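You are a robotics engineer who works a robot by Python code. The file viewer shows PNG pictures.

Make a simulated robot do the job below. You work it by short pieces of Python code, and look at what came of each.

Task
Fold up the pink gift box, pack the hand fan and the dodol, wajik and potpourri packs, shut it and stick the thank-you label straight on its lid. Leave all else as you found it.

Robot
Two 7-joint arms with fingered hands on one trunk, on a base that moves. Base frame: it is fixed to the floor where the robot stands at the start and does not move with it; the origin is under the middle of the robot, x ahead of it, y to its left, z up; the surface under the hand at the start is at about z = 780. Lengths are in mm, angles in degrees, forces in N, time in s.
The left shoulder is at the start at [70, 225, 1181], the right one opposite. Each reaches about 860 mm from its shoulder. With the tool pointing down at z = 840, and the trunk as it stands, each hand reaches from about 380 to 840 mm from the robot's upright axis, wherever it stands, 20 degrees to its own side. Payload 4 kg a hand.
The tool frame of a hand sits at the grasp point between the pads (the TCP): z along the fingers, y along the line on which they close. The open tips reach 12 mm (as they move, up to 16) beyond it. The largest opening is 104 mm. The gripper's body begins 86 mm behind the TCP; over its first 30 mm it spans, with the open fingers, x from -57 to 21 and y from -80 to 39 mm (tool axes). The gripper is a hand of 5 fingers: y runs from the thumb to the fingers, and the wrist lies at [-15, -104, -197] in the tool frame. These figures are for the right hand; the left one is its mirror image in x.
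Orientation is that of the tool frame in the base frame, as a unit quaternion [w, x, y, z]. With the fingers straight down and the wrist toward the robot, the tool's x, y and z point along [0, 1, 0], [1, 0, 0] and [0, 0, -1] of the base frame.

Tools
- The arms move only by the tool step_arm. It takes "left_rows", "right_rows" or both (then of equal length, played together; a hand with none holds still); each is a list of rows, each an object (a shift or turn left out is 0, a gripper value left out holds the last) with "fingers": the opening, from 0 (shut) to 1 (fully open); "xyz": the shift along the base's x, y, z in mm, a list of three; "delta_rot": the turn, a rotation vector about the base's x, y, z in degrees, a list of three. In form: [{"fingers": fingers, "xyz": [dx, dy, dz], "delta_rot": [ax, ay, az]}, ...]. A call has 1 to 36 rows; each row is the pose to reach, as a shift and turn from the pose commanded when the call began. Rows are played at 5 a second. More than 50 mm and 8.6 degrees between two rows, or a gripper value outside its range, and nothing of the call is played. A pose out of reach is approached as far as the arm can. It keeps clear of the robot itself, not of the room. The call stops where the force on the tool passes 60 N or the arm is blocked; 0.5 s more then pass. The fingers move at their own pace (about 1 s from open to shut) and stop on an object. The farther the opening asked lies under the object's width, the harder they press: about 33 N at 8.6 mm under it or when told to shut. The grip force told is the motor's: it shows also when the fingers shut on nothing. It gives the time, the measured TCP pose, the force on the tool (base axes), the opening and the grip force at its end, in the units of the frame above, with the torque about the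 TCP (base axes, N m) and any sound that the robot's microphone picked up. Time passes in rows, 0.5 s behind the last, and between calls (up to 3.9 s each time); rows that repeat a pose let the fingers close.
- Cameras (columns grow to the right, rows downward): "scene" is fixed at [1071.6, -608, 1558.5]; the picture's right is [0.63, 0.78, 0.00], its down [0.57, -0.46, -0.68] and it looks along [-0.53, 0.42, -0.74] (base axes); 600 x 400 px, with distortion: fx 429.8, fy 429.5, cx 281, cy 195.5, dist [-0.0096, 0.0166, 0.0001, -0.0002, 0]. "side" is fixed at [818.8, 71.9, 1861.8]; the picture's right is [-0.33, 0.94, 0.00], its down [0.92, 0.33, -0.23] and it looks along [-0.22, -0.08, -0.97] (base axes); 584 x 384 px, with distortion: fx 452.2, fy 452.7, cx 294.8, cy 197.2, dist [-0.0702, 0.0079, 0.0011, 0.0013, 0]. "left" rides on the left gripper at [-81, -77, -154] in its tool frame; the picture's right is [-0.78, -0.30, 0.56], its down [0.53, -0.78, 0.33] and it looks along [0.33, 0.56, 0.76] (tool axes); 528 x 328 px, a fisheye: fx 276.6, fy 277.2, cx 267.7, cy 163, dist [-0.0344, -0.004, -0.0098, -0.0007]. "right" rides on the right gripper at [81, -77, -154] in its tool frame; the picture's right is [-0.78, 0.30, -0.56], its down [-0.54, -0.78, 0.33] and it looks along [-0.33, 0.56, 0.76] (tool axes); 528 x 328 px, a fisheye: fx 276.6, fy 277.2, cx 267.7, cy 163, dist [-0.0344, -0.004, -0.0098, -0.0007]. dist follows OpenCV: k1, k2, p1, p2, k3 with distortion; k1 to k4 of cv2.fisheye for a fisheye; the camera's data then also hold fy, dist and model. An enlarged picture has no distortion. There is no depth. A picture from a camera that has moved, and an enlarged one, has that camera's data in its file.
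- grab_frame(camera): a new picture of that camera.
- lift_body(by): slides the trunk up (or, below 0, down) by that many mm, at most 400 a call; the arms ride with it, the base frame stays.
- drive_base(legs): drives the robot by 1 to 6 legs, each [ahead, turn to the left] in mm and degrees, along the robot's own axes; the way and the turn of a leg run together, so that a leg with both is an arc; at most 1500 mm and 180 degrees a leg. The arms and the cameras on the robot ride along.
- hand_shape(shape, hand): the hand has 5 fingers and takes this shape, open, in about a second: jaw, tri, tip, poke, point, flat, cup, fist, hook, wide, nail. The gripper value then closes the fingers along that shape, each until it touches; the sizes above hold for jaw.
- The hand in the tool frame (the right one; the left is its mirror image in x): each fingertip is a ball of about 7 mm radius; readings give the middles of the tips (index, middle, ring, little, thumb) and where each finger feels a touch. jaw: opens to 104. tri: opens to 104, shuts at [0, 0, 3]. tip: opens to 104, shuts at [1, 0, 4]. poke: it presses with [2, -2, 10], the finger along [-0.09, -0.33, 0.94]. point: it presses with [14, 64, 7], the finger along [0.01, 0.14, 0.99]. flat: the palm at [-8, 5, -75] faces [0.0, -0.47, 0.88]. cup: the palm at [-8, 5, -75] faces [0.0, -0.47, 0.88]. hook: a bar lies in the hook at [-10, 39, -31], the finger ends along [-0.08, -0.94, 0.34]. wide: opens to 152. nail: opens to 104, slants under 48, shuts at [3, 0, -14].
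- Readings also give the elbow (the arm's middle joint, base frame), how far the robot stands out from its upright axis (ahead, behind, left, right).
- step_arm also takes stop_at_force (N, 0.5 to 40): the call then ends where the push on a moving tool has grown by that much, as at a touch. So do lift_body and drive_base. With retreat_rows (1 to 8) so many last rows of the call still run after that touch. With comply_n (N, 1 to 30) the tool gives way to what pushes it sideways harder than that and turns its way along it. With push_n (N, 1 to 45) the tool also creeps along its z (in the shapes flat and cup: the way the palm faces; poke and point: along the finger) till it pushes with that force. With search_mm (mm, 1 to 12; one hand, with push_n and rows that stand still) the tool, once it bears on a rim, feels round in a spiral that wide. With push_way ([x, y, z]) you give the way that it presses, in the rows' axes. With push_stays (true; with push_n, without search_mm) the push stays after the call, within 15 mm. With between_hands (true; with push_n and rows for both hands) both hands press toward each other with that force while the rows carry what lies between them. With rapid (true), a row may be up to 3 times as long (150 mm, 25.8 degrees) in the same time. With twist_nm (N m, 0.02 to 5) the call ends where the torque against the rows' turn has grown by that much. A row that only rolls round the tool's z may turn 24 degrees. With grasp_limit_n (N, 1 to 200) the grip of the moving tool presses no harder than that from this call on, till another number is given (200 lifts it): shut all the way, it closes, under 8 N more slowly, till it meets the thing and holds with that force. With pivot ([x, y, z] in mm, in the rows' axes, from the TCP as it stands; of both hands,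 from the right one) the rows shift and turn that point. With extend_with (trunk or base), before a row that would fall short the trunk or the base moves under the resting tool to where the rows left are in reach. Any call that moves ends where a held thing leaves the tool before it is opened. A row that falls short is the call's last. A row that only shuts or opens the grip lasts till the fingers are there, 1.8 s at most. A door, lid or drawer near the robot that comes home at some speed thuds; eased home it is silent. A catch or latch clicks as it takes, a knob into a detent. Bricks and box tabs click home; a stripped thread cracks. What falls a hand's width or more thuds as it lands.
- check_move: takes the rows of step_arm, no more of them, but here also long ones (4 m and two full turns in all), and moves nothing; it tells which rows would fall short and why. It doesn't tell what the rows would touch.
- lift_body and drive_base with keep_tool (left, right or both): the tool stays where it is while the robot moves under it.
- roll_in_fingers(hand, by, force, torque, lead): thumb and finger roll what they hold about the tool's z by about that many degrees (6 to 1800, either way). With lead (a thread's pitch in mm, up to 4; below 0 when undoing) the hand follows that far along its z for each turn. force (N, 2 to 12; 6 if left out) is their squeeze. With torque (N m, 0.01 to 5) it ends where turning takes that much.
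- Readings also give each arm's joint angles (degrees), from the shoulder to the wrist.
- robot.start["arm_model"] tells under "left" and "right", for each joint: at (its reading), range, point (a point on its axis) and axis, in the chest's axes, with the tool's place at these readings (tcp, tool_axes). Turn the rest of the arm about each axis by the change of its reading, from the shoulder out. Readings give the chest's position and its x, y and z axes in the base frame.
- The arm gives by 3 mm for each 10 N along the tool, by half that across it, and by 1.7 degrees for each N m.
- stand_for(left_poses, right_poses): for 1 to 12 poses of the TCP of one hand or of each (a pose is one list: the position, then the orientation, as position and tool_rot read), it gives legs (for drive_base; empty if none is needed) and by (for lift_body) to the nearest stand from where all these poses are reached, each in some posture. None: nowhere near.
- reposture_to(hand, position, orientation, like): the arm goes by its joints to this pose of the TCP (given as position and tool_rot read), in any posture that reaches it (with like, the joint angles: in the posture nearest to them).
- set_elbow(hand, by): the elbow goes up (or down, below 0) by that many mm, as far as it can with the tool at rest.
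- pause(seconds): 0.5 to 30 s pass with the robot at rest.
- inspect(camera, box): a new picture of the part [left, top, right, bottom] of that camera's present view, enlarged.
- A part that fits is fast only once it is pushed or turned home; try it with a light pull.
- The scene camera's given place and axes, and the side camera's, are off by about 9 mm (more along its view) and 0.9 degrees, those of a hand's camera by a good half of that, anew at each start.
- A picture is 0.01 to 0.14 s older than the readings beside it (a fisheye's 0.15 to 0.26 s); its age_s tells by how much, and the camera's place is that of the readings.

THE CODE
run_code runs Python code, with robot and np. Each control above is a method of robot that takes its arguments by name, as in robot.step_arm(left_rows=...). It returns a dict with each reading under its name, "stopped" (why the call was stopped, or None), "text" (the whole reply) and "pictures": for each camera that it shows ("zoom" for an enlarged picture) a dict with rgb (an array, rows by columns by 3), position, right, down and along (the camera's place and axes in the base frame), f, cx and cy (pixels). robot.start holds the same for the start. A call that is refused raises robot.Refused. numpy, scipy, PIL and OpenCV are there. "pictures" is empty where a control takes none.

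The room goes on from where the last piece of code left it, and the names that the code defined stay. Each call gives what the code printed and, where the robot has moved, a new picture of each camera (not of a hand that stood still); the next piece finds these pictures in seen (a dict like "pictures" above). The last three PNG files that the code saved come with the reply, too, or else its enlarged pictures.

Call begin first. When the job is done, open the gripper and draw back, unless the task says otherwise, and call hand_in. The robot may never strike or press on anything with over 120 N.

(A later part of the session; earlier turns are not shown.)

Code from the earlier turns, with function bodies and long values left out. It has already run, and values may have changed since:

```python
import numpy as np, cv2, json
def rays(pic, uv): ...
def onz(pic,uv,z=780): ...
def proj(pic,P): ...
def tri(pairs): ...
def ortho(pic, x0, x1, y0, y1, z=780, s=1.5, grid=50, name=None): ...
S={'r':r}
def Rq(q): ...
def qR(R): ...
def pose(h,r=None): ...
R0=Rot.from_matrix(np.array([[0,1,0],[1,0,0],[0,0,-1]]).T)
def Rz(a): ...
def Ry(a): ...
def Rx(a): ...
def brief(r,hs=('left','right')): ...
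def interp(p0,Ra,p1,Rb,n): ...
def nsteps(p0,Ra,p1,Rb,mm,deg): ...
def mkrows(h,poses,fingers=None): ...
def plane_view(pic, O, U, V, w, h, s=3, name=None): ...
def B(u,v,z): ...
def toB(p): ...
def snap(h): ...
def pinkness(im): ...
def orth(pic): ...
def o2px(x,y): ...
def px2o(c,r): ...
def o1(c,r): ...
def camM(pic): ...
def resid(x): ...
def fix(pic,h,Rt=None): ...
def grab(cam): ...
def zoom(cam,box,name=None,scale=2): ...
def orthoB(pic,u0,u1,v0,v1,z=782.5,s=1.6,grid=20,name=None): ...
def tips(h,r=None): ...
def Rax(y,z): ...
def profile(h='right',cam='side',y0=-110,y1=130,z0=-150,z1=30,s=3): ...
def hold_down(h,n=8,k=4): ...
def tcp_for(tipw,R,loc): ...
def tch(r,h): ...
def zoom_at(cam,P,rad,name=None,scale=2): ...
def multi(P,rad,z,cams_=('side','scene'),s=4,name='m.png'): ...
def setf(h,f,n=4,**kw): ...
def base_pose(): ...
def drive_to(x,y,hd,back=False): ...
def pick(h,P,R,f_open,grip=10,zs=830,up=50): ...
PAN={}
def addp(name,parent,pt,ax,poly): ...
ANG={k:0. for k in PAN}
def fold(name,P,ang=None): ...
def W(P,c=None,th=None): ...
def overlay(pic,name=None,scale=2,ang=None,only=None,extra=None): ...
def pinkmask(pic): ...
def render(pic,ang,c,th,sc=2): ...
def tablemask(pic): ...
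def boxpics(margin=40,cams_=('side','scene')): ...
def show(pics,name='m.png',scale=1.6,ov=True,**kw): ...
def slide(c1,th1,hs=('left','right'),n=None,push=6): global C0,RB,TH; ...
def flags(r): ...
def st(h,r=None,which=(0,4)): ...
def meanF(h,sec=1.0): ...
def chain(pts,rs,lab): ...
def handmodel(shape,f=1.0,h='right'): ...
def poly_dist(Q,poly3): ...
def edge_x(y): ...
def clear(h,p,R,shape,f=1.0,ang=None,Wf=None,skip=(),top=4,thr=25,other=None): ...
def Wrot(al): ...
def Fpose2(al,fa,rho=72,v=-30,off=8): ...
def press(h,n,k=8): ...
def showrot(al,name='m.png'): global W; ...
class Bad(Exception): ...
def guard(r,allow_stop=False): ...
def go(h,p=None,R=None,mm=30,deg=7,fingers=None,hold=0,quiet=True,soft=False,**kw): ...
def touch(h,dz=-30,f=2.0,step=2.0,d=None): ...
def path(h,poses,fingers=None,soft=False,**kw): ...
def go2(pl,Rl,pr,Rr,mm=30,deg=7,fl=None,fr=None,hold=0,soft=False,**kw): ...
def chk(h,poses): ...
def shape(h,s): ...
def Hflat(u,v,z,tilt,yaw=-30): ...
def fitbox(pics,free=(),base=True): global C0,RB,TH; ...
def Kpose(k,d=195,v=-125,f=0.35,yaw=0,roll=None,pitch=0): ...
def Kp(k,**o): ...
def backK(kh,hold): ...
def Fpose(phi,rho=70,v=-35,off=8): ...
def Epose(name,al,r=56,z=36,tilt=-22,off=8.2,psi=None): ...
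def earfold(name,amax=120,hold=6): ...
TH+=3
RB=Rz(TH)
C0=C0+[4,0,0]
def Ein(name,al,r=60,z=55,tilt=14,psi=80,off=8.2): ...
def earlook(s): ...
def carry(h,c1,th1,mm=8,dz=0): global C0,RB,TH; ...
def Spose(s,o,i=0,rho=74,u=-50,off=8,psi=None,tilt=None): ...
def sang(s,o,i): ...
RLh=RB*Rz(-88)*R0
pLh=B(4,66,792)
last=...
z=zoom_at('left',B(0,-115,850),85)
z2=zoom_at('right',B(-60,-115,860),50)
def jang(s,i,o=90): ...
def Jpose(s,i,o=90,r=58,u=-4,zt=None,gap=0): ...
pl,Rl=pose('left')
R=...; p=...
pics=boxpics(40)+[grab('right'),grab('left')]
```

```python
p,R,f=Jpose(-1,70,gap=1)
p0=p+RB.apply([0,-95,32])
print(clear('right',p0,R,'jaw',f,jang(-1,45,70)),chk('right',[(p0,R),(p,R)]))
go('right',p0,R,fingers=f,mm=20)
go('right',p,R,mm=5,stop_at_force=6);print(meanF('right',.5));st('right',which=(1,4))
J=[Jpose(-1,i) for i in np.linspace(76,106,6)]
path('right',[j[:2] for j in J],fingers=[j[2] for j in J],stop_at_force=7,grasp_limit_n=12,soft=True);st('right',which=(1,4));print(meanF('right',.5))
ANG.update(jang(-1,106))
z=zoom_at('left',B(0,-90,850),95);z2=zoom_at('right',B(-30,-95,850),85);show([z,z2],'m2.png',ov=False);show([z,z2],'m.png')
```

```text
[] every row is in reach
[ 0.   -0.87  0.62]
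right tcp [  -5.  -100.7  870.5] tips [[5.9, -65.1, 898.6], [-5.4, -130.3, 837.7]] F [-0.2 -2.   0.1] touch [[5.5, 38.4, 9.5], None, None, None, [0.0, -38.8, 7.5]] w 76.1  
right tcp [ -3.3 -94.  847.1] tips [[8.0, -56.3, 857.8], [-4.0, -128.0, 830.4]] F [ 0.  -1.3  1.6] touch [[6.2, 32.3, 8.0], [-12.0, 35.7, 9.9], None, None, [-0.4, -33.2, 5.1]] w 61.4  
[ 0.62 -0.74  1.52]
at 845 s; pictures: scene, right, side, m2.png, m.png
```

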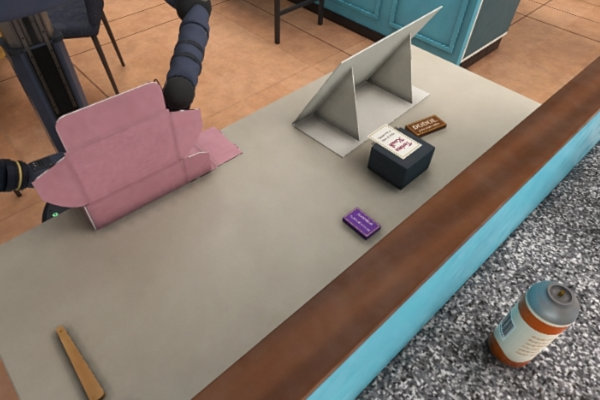

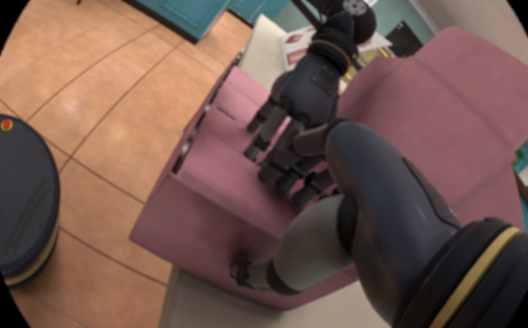

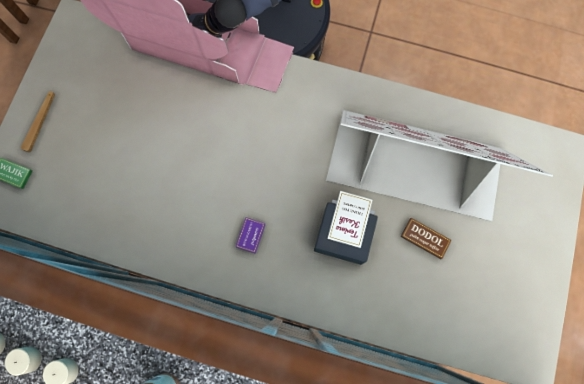

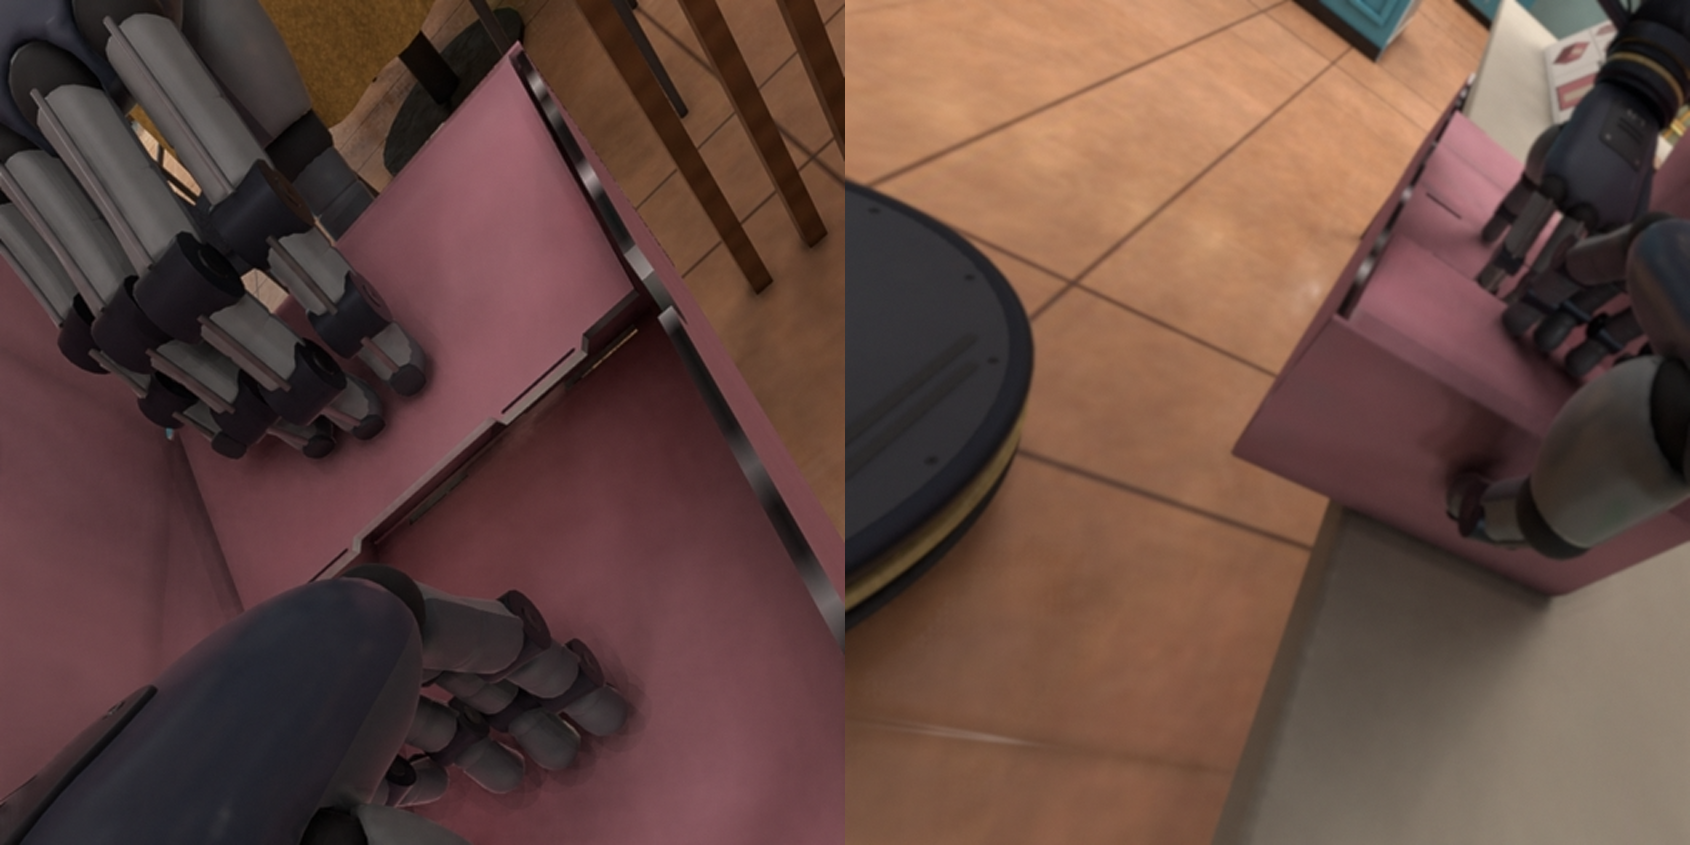

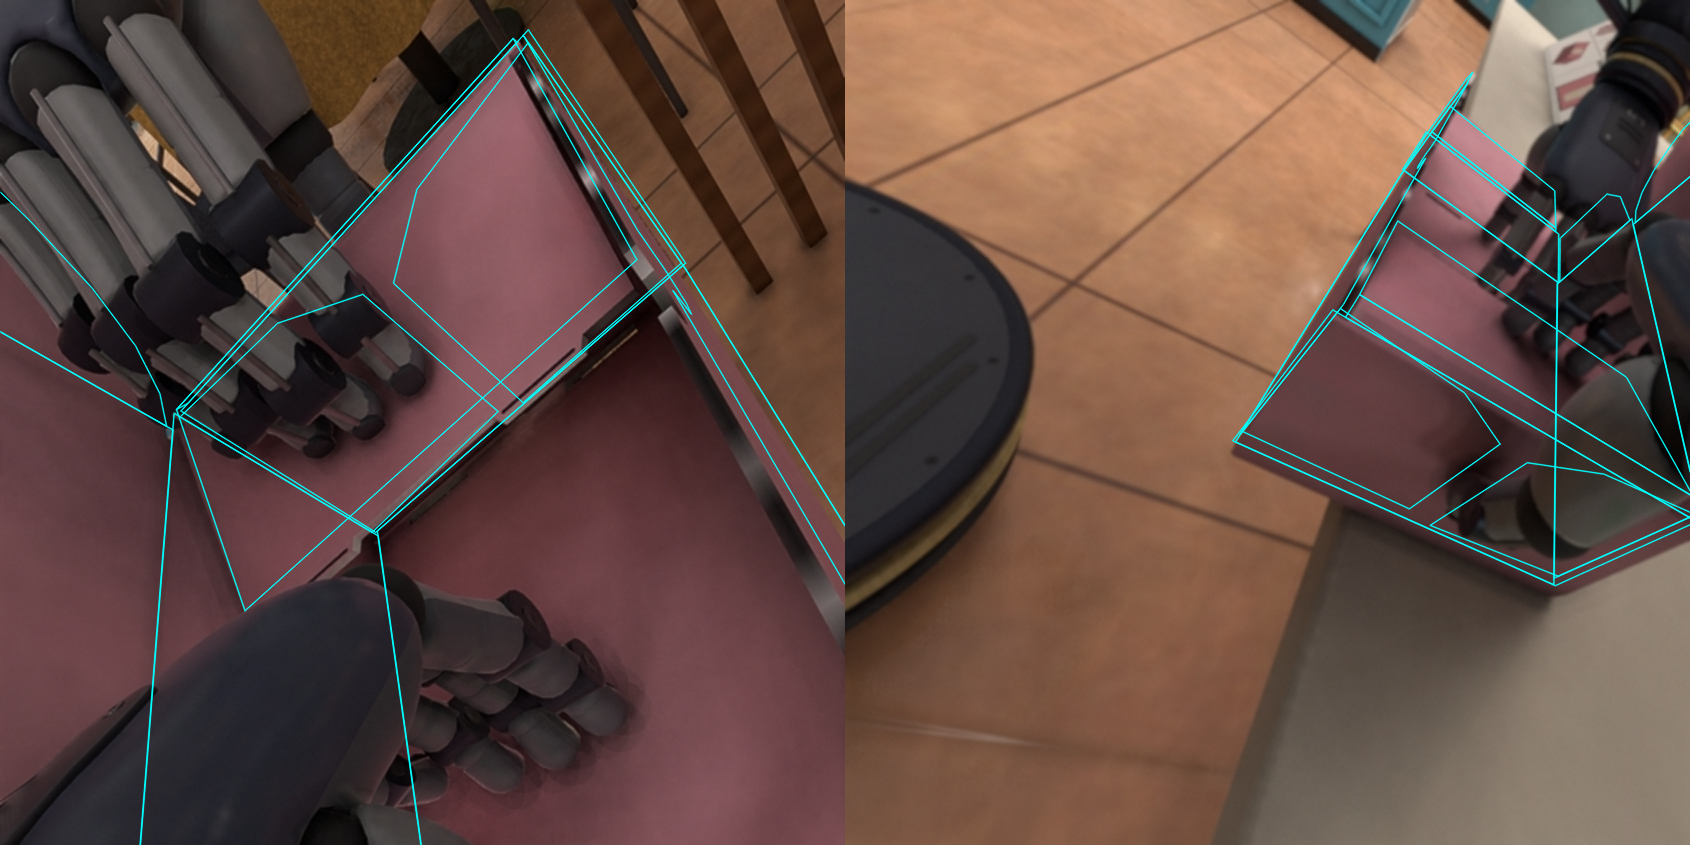

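```python
for a,b in((112,148),(153,168),(173,180)):
    J=[Jpose(-1,i) for i in np.linspace(a,b,max(2,int((b-a)/5)+1))]
    r=path('right',[j[:2] for j in J]+[J[-1][:2]]*2,fingers=[j[2] for j in J]+[J[-1][2]]*2,stop_at_force=8,grasp_limit_n=15,soft=True);st('right',which=(1,4));print(r['right_gripper_force'],meanF('right',.5))
    if r['stopped']: break
print(r['text'])
ANG.update(jang(-1,180))
z=zoom_at('left',B(0,-110,815),85);z2=zoom_at('right',B(-30,-115,830),75);show([z,z2],'m2.png',ov=False)
```

```text
right tcp [  -4.  -104.3  823.3] tips [[5.7, -79.0, 820.9], [-3.2, -129.0, 820.8]] F [-0.5 -2.6  2.1] touch [[6.2, 18.7, 7.1], [-9.2, 20.0, 6.3], None, None, [0.5, -19.1, 2.9]] w 37.3  
2.8 [-0.35 -1.1   2.26]
right tcp [  -4.5 -112.5  818.4] tips [[6.7, -92.6, 813.3], [-4.2, -129.2, 818.4]] F [-1.5  0.1  7.4] touch [[5.5, 15.2, 5.5], [-12.1, 15.9, 5.3], [-26.9, 14.2, 1.7], None, [-0.5, -12.3, 1.0]] w 27.7  
14.9 [-1.61  0.52  7.11]
right tcp [  -3.4 -110.8  818.5] tips [[7.9, -91.7, 813.4], [-3.4, -129.7, 818.1]] F [-1.  -0.6  3.9] touch [[5.5, 13.1, 5.4], [-11.1, 14.7, 5.9], None, None, [0.3, -11.9, 0.8]] w 26.5 stopped in row 2 (right hand): the force on the tool changed 
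15.1 [-1.56 -1.17  4.41]
t: 850.6
left_position: [258.3, -370.6, 796.1]
left_tool_rot: [0.007, 1.0, 0.017, 0.005]
left_wrist_force: [0.9, -0.4, 3.2]
left_moment: [-0.06, -0.03, 0.01]
left_grip_width: 73.1
left_gripper_force: 0.0
left_shape: jaw
left_fingertips: [[-5.8, 44.4, 4.2], [11.2, 43.8, 5.5], [27.7, 44.6, 1.3], [42.8, 44.9, -12.5], [-1.1, -43.8, 2.7]]
left_touch: [-, [7.3, 44.6, 13.0], -, -, [-4.5, -48.9, 11.1]]
left_joint angles: [48.7, 21.9, -69.1, 71.4, 84.7, -56.6, -58.2]
left_elbow: [31.5, -74.9, 1053.9]
right_position: [251.1, -544.9, 818.5]
right_tool_rot: [0.0, -0.001, 0.999, -0.048]
right_wrist_force: [-1.0, -0.6, 3.9]
right_moment: [0.03, 0.02, 0.03]
right_grip_width: 26.5
right_gripper_force: 15.1
right_shape: jaw
right_fingertips: [[6.4, 18.3, 2.9], [-11.3, 19.5, 3.2], [-27.2, 19.4, 0.5], [-43.4, 17.2, -12.4], [0.1, -18.8, 2.2]]
right_touch: [[5.5, 13.1, 5.4], [-11.1, 14.7, 5.9], -, -, [0.3, -11.9, 0.8]]
right_joint angles: [36.7, 35.0, -48.2, 85.1, 74.7, -71.7, -56.8]
right_elbow: [14.0, -807.7, 1038.6]
right joints allow a turn about the tool's z of: [170.0, -130.0]
trunk travel left (down, up): [-749.0, 191.0]
robot x, y, heading: [-258.3, -418.4, 3.6]
stands out: [588.0, 270.0, 410.0, 483.0]
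chest position: [-259.8, -419.7, 1253.6]
chest axes: [[0.9983, 0.0579, 0.0012], [-0.0579, 0.9983, -0.0001], [-0.0012, 0.0, 1.0]]
stopped in row 2 (right hand): the force on the tool changed by as much as was asked; the commanded pose now lies on the row's line, as far along as the tool got
at 851 s; pictures: scene, right, side, m2.png
```

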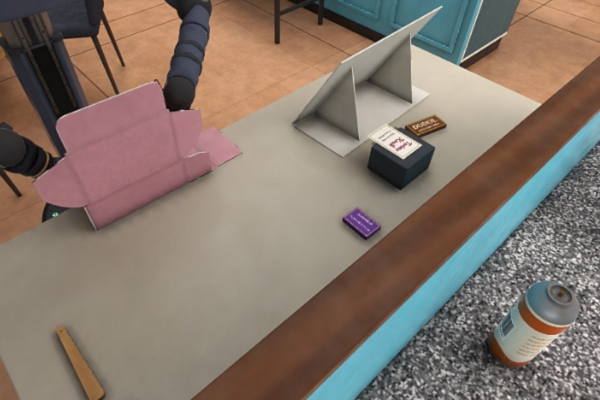

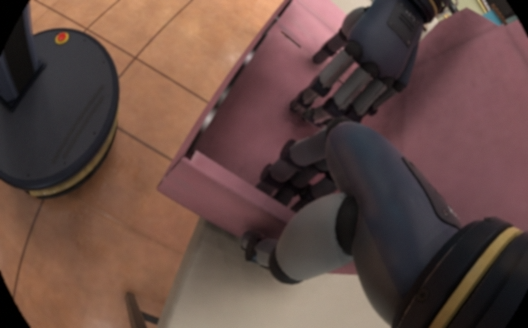

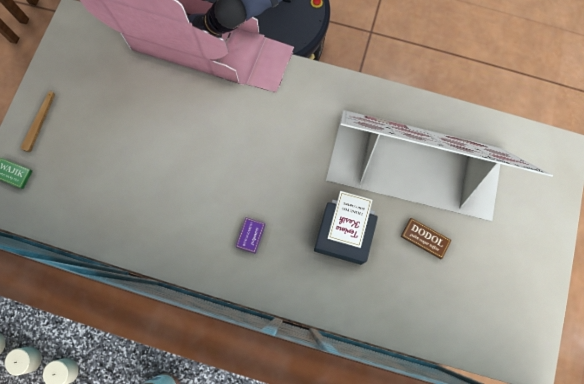

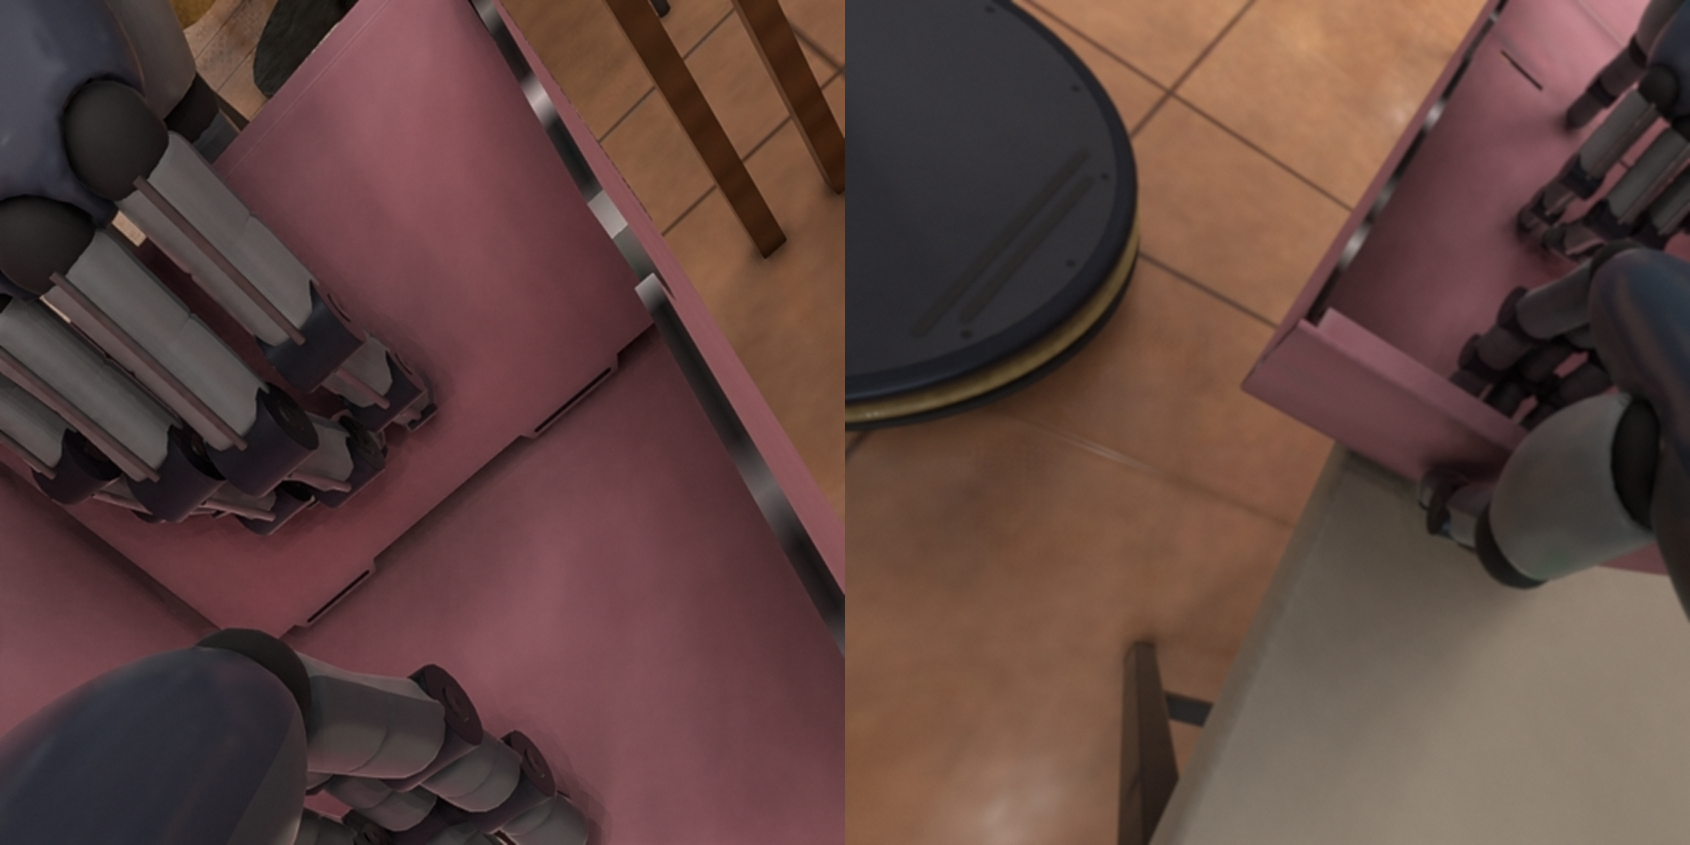

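```python
z=zoom_at('left',B(-40,-95,786),28);z2=zoom_at('right',B(-70,-118,860),25);z3=zoom_at('scene',B(76,-115,830),55)
show([z,z2],'m2.png',ov=False);show([z3],'m1.png',ov=False)
zl=zoom_at('left',B(0,-100,785),85);orthoB(zl,-90,90,-140,-40,s=5,grid=10,name='m.png')
```

```text
at 851 s; pictures: m2.png, m1.png, m.png
```

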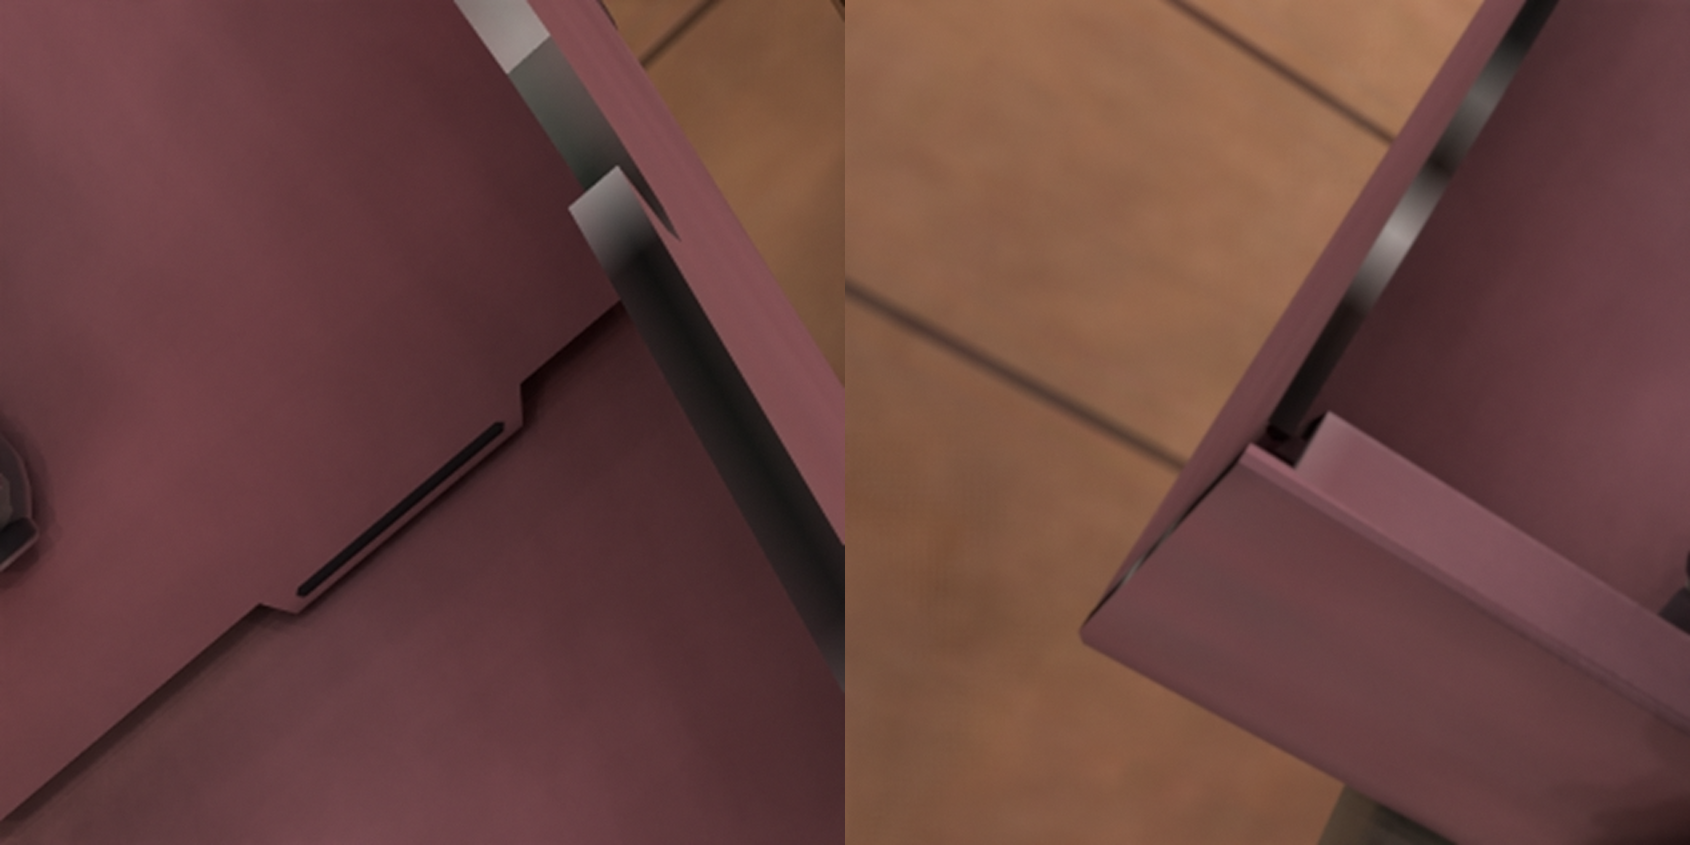

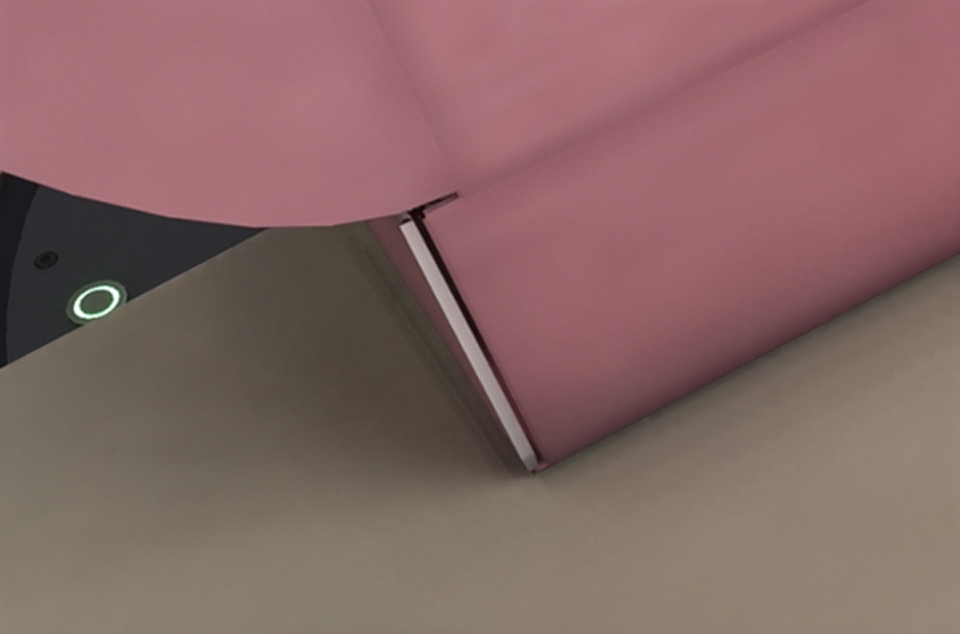

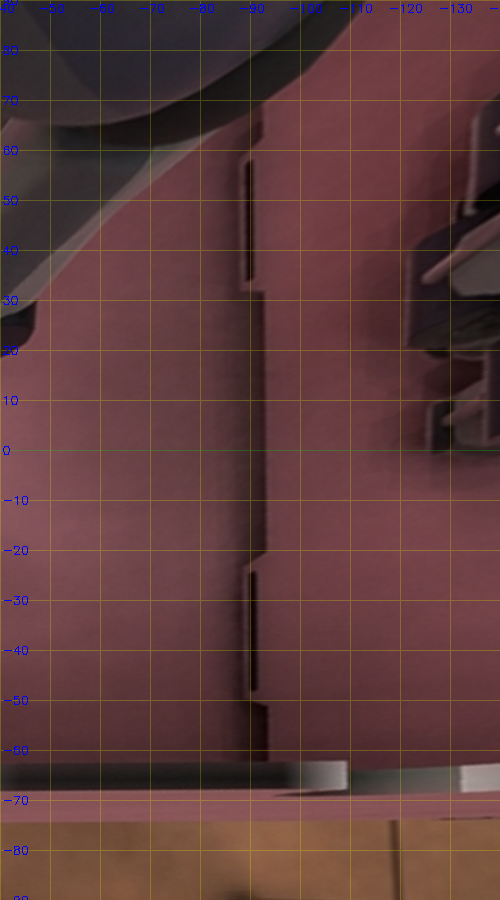

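```python
import inspect as _i
print(ANG); print(C0,TH)
st('right'); st('left')
```

```text
{'base': 0.0, 'F': np.float64(90.47999999999999), 'K': np.float64(89.12), 'lid': -1, 'tuck': np.float64(0.0), 'eFL': 0.0, 'eKL': 0.0, 'dL': 0.0, 'oL': 0.0, 'sL': 0.0, 'iL': 0.0, 'eFR': 90, 'eKR': 87, 'dR': 0, 'oR': 90, 'sR': 90, 'iR': 90}
[ 254.52 -434.08    0.  ] -0.019999999999999962
right tcp [  -3.2 -111.   818.3] tips [[-9.6, -93.1, 813.6], [-3.2, -129.9, 818.0]] F [-0.9 -1.3  5.2] touch [[6.1, 14.1, 5.3], [-11.1, 13.3, 6.3], [-27.3, 12.9, 1.8], None, [0.7, -11.4, 1.4]] w 26.4  
left tcp [  3.9  63.4 796. ] tips [[-0.4, 18.8, 792.3], [2.3, 107.2, 791.8]] F [ 0.4 -0.8  2.9] touch [None, [6.8, 45.5, 11.9], None, None, [-4.5, -48.9, 11.1]] w 74.0
at 851 s; pictures: none, as the robot has not moved
```

```python
zoom_at('left',B(0,-105,790),110,'a.png')
zoom_at('side',B(0,-105,800),120,'b.png')
zoom_at('right',B(0,-105,800),110,'c.png')
print(PAN['iR']); print(PAN['sR']); print(PAN['oR'])
```

```text
{'parent': 'sR', 'pt': array([   0., -212.,    0.]), 'ax': array([-1.,  0.,  0.]), 'poly': array([[ -74. , -212. ,    0. ],
       [ -71.5, -293. ,    0. ],
       [  71.5, -293. ,    0. ],
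       [  74. , -212. ,    0. ]])}
{'parent': 'oR', 'pt': array([   0., -204.,    0.]), 'ax': array([-1.,  0.,  0.]), 'poly': array([[ -74., -204.,    0.],
       [ -74., -212.,    0.],
       [  74., -212.,    0.],
       [  74., -204.,    0.]])}
{'parent': 'base', 'pt': array([   0., -122.,    0.]), 'ax': array([-1.,  0.,  0.]), 'poly': array([[ -78., -122.,    0.],
       [ -78., -204.,    0.],
       [  78., -204.,    0.],
       [  78., -122.,    0.]])}
at 851 s; pictures: a.png, b.png, c.png
```

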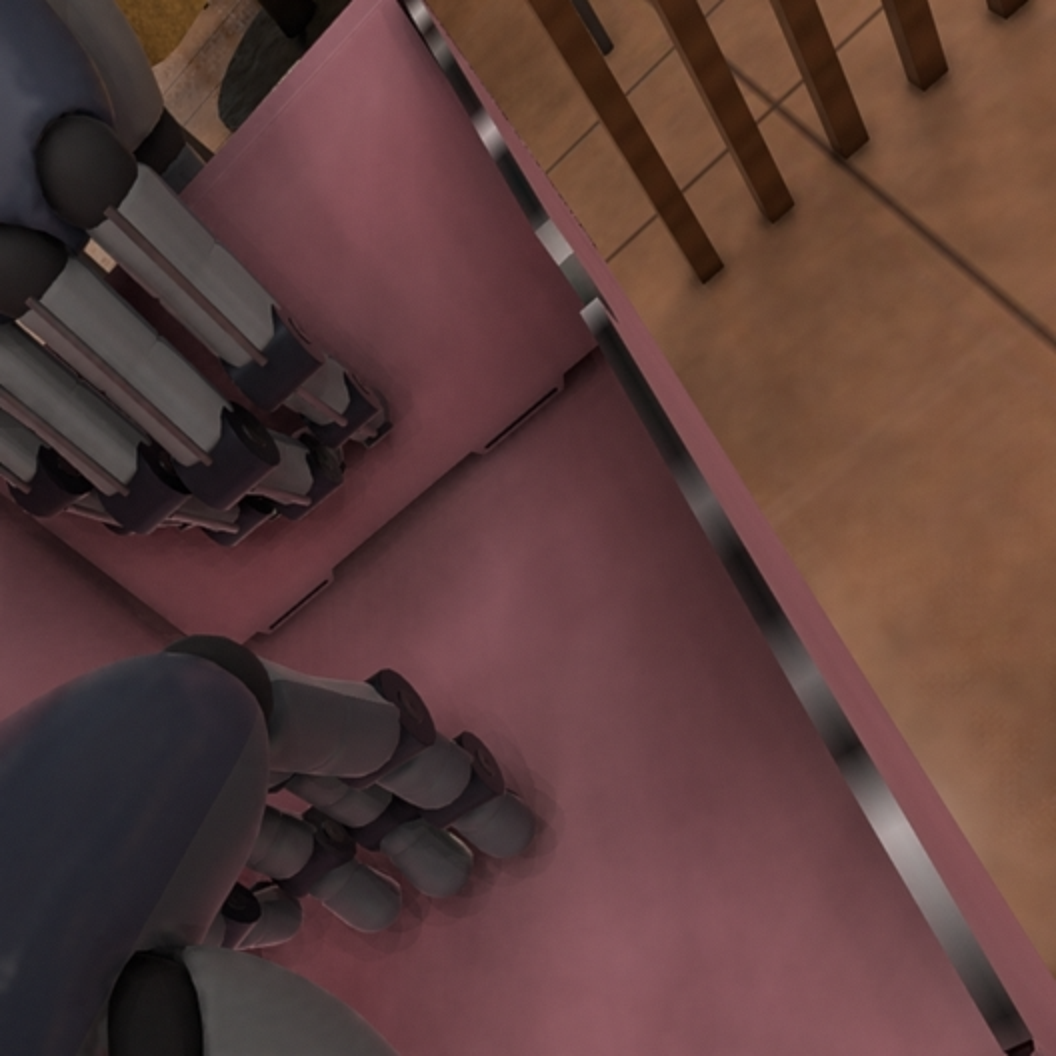

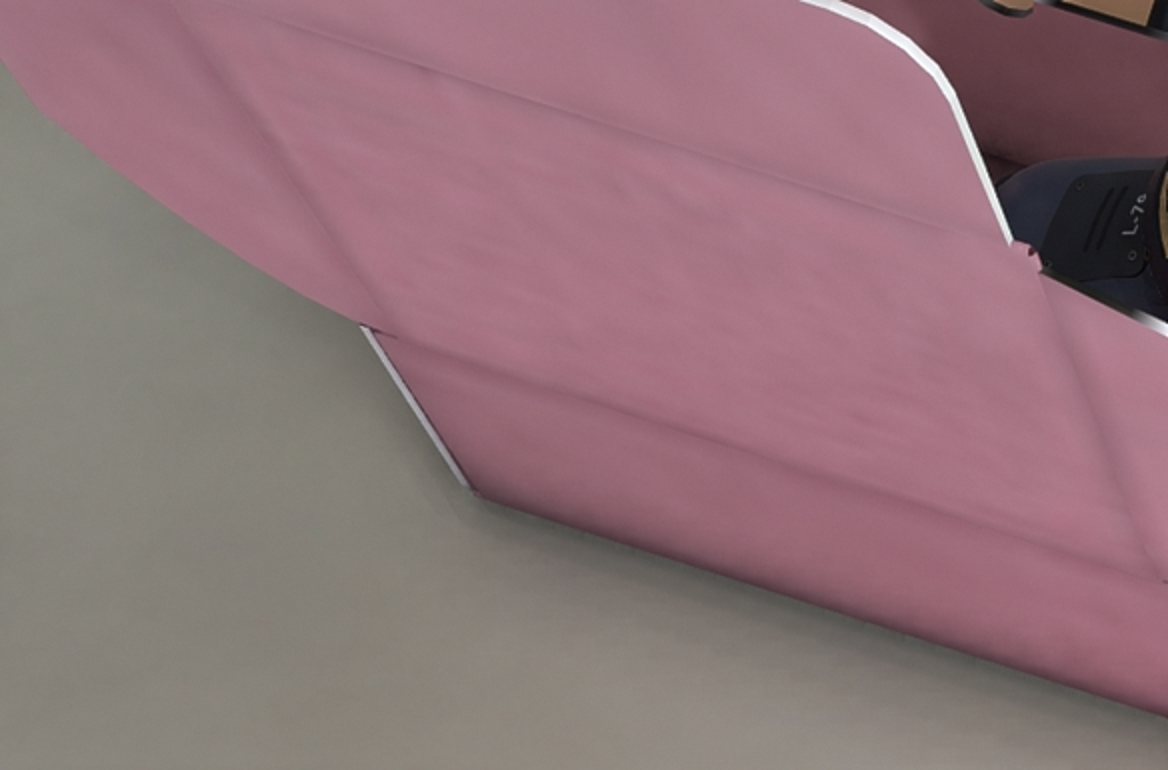

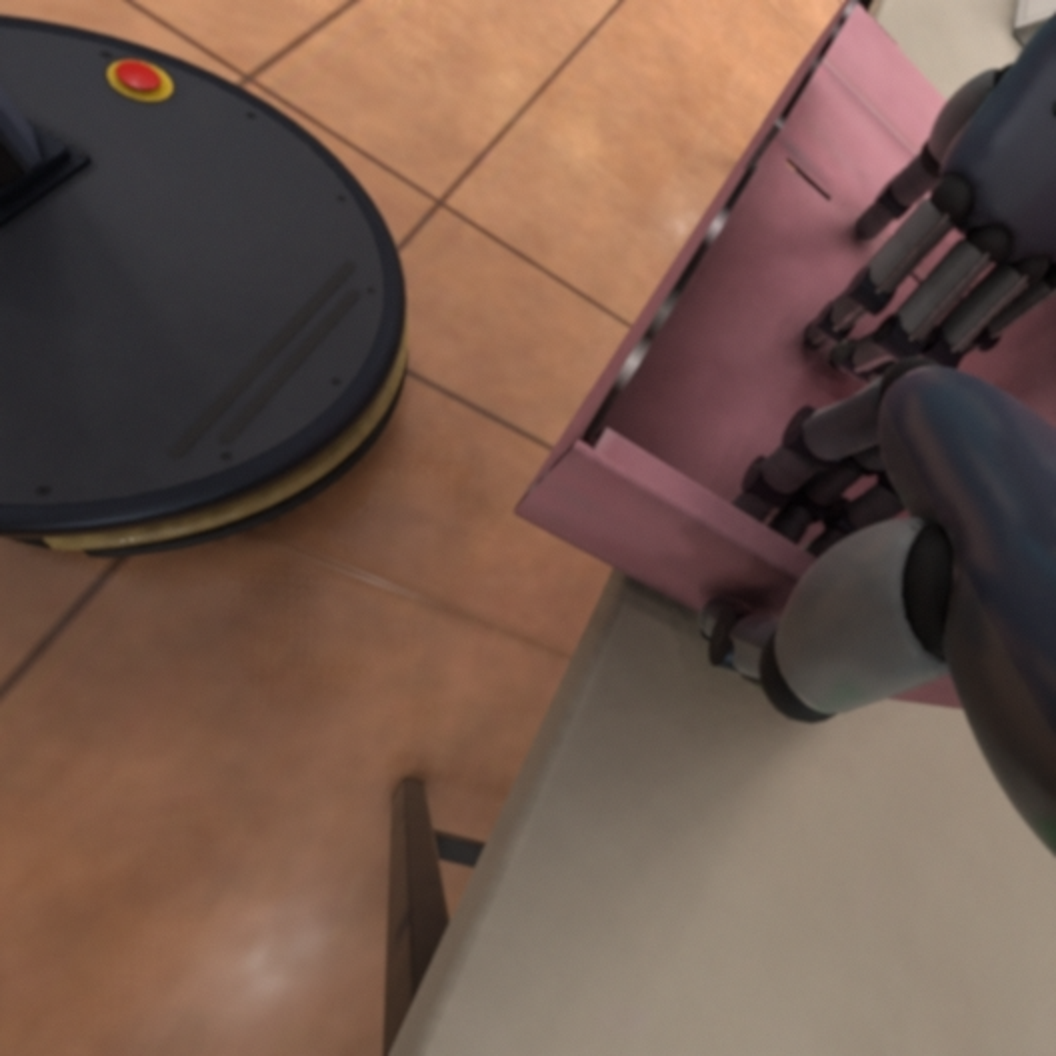

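```python
pz=zoom_at('left',B(0,-95,783),75,'a.png')
for u in(-40,40):
  for v in(-90,-114,-122): print(u,v,proj(pz,[B(u,v,783.5)]))
```

```text
-40 -90 [[305.17 214.87]]
-40 -114 [[289.28 180.08]]
-40 -122 [[284.31 169.21]]
40 -90 [[156.13 338.51]]
40 -114 [[148.2 301.7]]
40 -122 [[145.7  290.12]]
at 851 s; pictures: a.png
```

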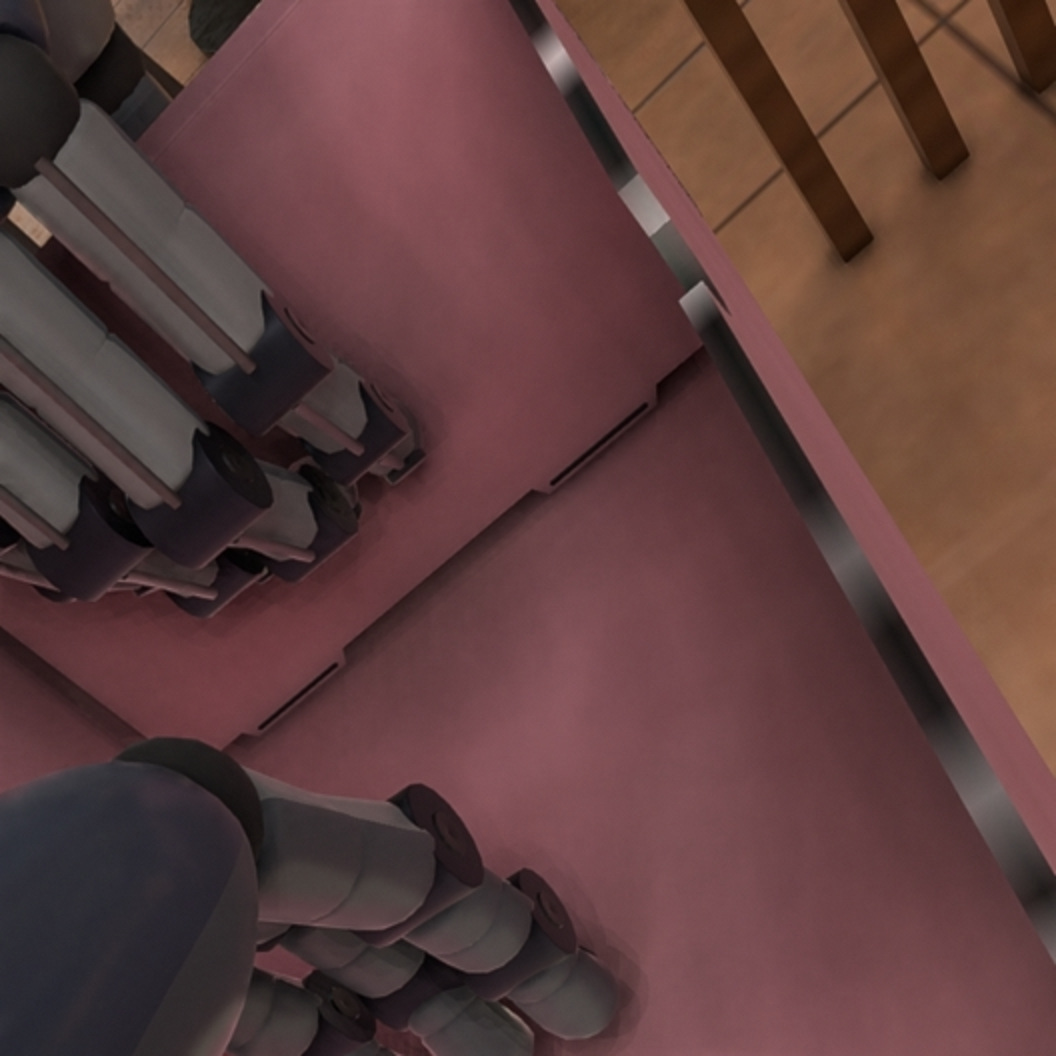

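```python
r=robot.step_arm(left_rows=[{}]*6,push_n=14,push_way=[0,0,-1]);S['r']=r;st('left');st('right')
p,R=pose('right')
r=robot.step_arm(right_rows=[{'xyz':[0,0,0.7]},{'xyz':[0,0,1.4]},{'xyz':[0,0,2]},{'xyz':[0,0,2]}]);S['r']=r;st('right')
r=robot.step_arm(right_rows=[{'fingers':0.12}]*4,grasp_limit_n=24);S['r']=r;st('right');print(r['right_gripper_force'])
print(meanF('right'),meanF('left'))
```

```text
left tcp [  4.1  62.4 794.3] tips [[0.1, 19.2, 790.6], [2.2, 106.9, 791.2]] F [-0.5  0.3 14.9] touch [None, [6.7, 44.1, 12.3], None, None, [-4.5, -51.6, 11.1]] w 72.1  
right tcp [  -3.6 -111.2  818.6] tips [[-10.0, -93.3, 813.9], [-3.9, -128.2, 817.9]] F [ 0.4 -1.1  4.5] touch [[5.9, 12.7, 5.1], [-12.1, 13.7, 6.1], [-27.0, 11.7, 1.8], None, [0.4, -12.3, 2.4]] w 24.6  
right tcp [  -2.9 -111.6  819.8] tips [[-9.3, -93.7, 815.1], [-2.5, -127.8, 819.5]] F [ 0.2 -1.   1.8] touch [[6.2, 12.9, 4.4], [-12.2, 13.4, 6.2], [-26.4, 12.4, 2.3], None, [-0.9, -11.1, 2.4]] w 24.2  
right tcp [  -2.6 -112.6  818.8] tips [[-9.0, -98.3, 812.9], [-2.1, -128.4, 819.5]] F [ 0.4 -4.   3. ] touch [[6.5, 11.0, 4.6], [-10.9, 10.7, 5.2], None, None, [0.2, -11.5, 1.9]] w 19.8  
23.1
[ 0.49 -3.96  2.37] [-2.56  1.89 15.53]
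at 857 s; pictures: scene, right, side
```

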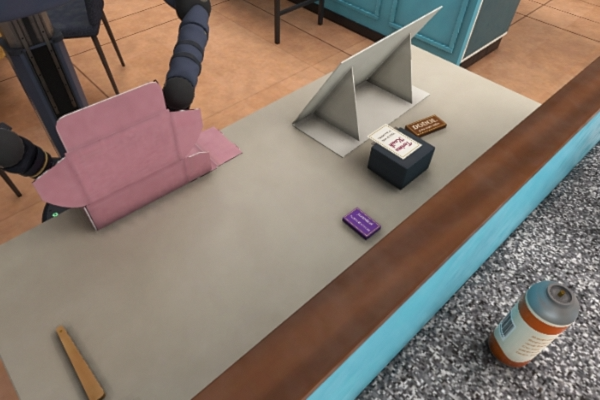

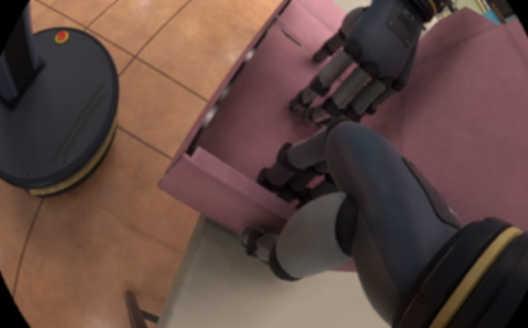

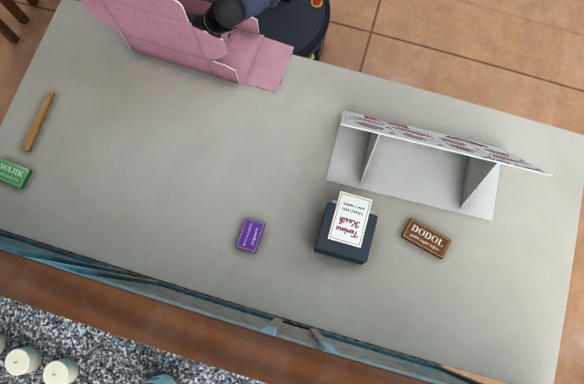

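```python
rows=[{'xyz':[0,-1.0*k,0.2*k],'fingers':0.12-0.02*k} for k in range(1,6)]+[{'xyz':[0,-5,1],'fingers':0.02}]*3
r=robot.step_arm(right_rows=rows,grasp_limit_n=24);S['r']=r;st('right');print(r['right_gripper_force'])
print(meanF('right'),meanF('left'),flags(S['r']))
pz=zoom_at('left',B(0,-95,783),75,'a.png')
```

```text
right tcp [  -2.9 -117.9  818.7] tips [[-8.9, -109.2, 814.9], [-2.3, -127.9, 817.0]] F [ 0.5 -2.6 -0.4] touch [[6.3, 4.8, 4.3], [-9.9, 3.2, 1.9], [-27.3, 3.3, -0.6], None, [0.3, -5.0, 0.4]] w 10.0  
23.6
[ 1.62 -2.95 -0.02] [-2.34  1.76 16.07] []
at 861 s; pictures: scene, right, side, a.png
```

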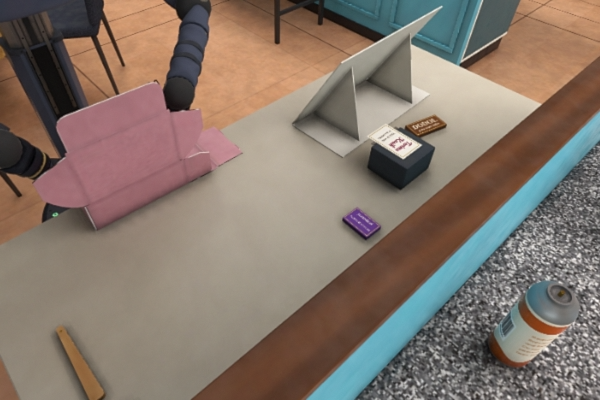

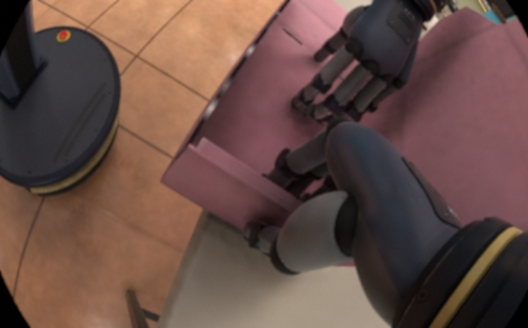

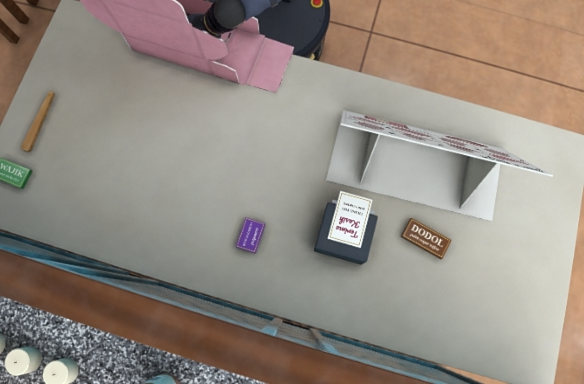

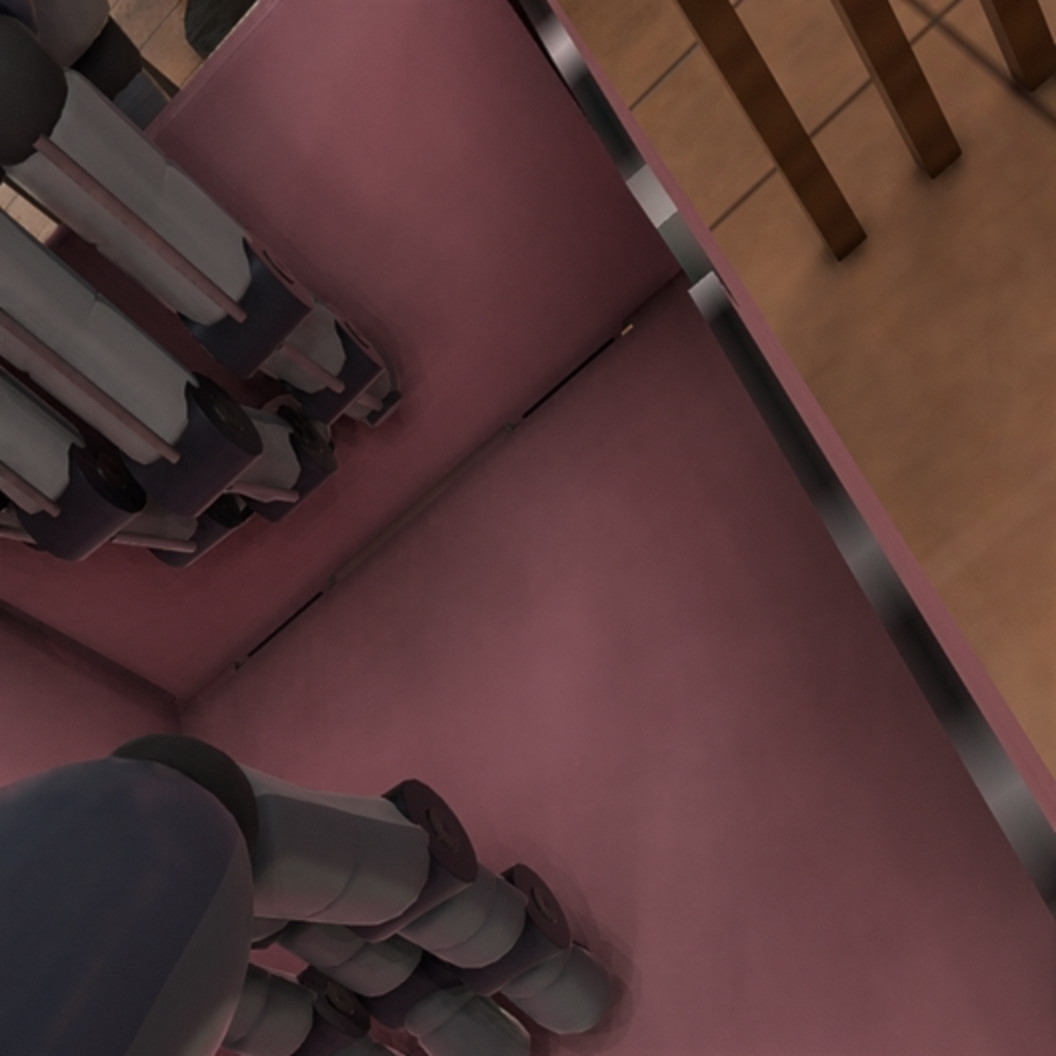

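```python
print(r['text'])
pz=zoom_at('left',B(-40,-114,783),28,'a.png')
pz=zoom_at('left',B(40,-114,783),28,'b.png')
```

```text
t: 859.4
left_position: [258.8, -371.6, 794.5]
left_tool_rot: [0.005, 1.0, 0.016, 0.005]
left_wrist_force: [-2.2, 2.4, 16.3]
left_mean force: [-2.53, 1.77, 15.78]
left_moment: [0.09, 0.0, 0.0]
left_grip_width: 72.6
left_gripper_force: 0.0
left_shape: jaw
left_fingertips: [[-5.8, 44.4, 3.8], [10.5, 42.6, 4.4], [27.7, 44.6, 1.3], [42.8, 44.9, -12.5], [-0.2, -43.6, 3.4]]
left_touch: [-, [8.4, 43.2, 12.3], -, -, [-4.1, -49.8, 11.0]]
left_joint angles: [48.7, 21.5, -69.2, 70.9, 84.5, -56.6, -58.2]
left_elbow: [32.8, -73.4, 1049.5]
right_position: [251.6, -552.0, 818.7]
right_tool_rot: [0.001, 0.0, 0.999, -0.051]
right_wrist_force: [0.5, -2.6, -0.4]
right_mean force: [0.32, -3.36, -0.28]
right_moment: [0.02, 0.01, 0.02]
right_grip_width: 10.0
right_gripper_force: 23.6
right_shape: jaw
right_fingertips: [[6.0, 9.1, 2.9], [-10.3, 9.6, 1.0], [-27.3, 10.3, -0.9], [-42.4, 9.2, -12.4], [-0.6, -9.8, 2.7]]
right_touch: [[6.3, 4.8, 4.3], [-9.9, 3.2, 1.9], [-27.3, 3.3, -0.6], -, [0.3, -5.0, 0.4]]
right_joint angles: [36.6, 35.6, -48.0, 85.1, 75.0, -71.8, -57.4]
right_elbow: [11.3, -808.3, 1040.4]
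right joints allow a turn about the tool's z of: [170.0, -130.0]
trunk travel left (down, up): [-749.0, 191.0]
robot x, y, heading: [-258.3, -418.4, 3.6]
stands out: [589.0, 270.0, 407.0, 486.0]
chest position: [-259.6, -420.0, 1254.1]
chest axes: [[0.9983, 0.0581, 0.0015], [-0.0581, 0.9983, 0.0003], [-0.0015, -0.0004, 1.0]]
at 861 s; pictures: a.png, b.png
```

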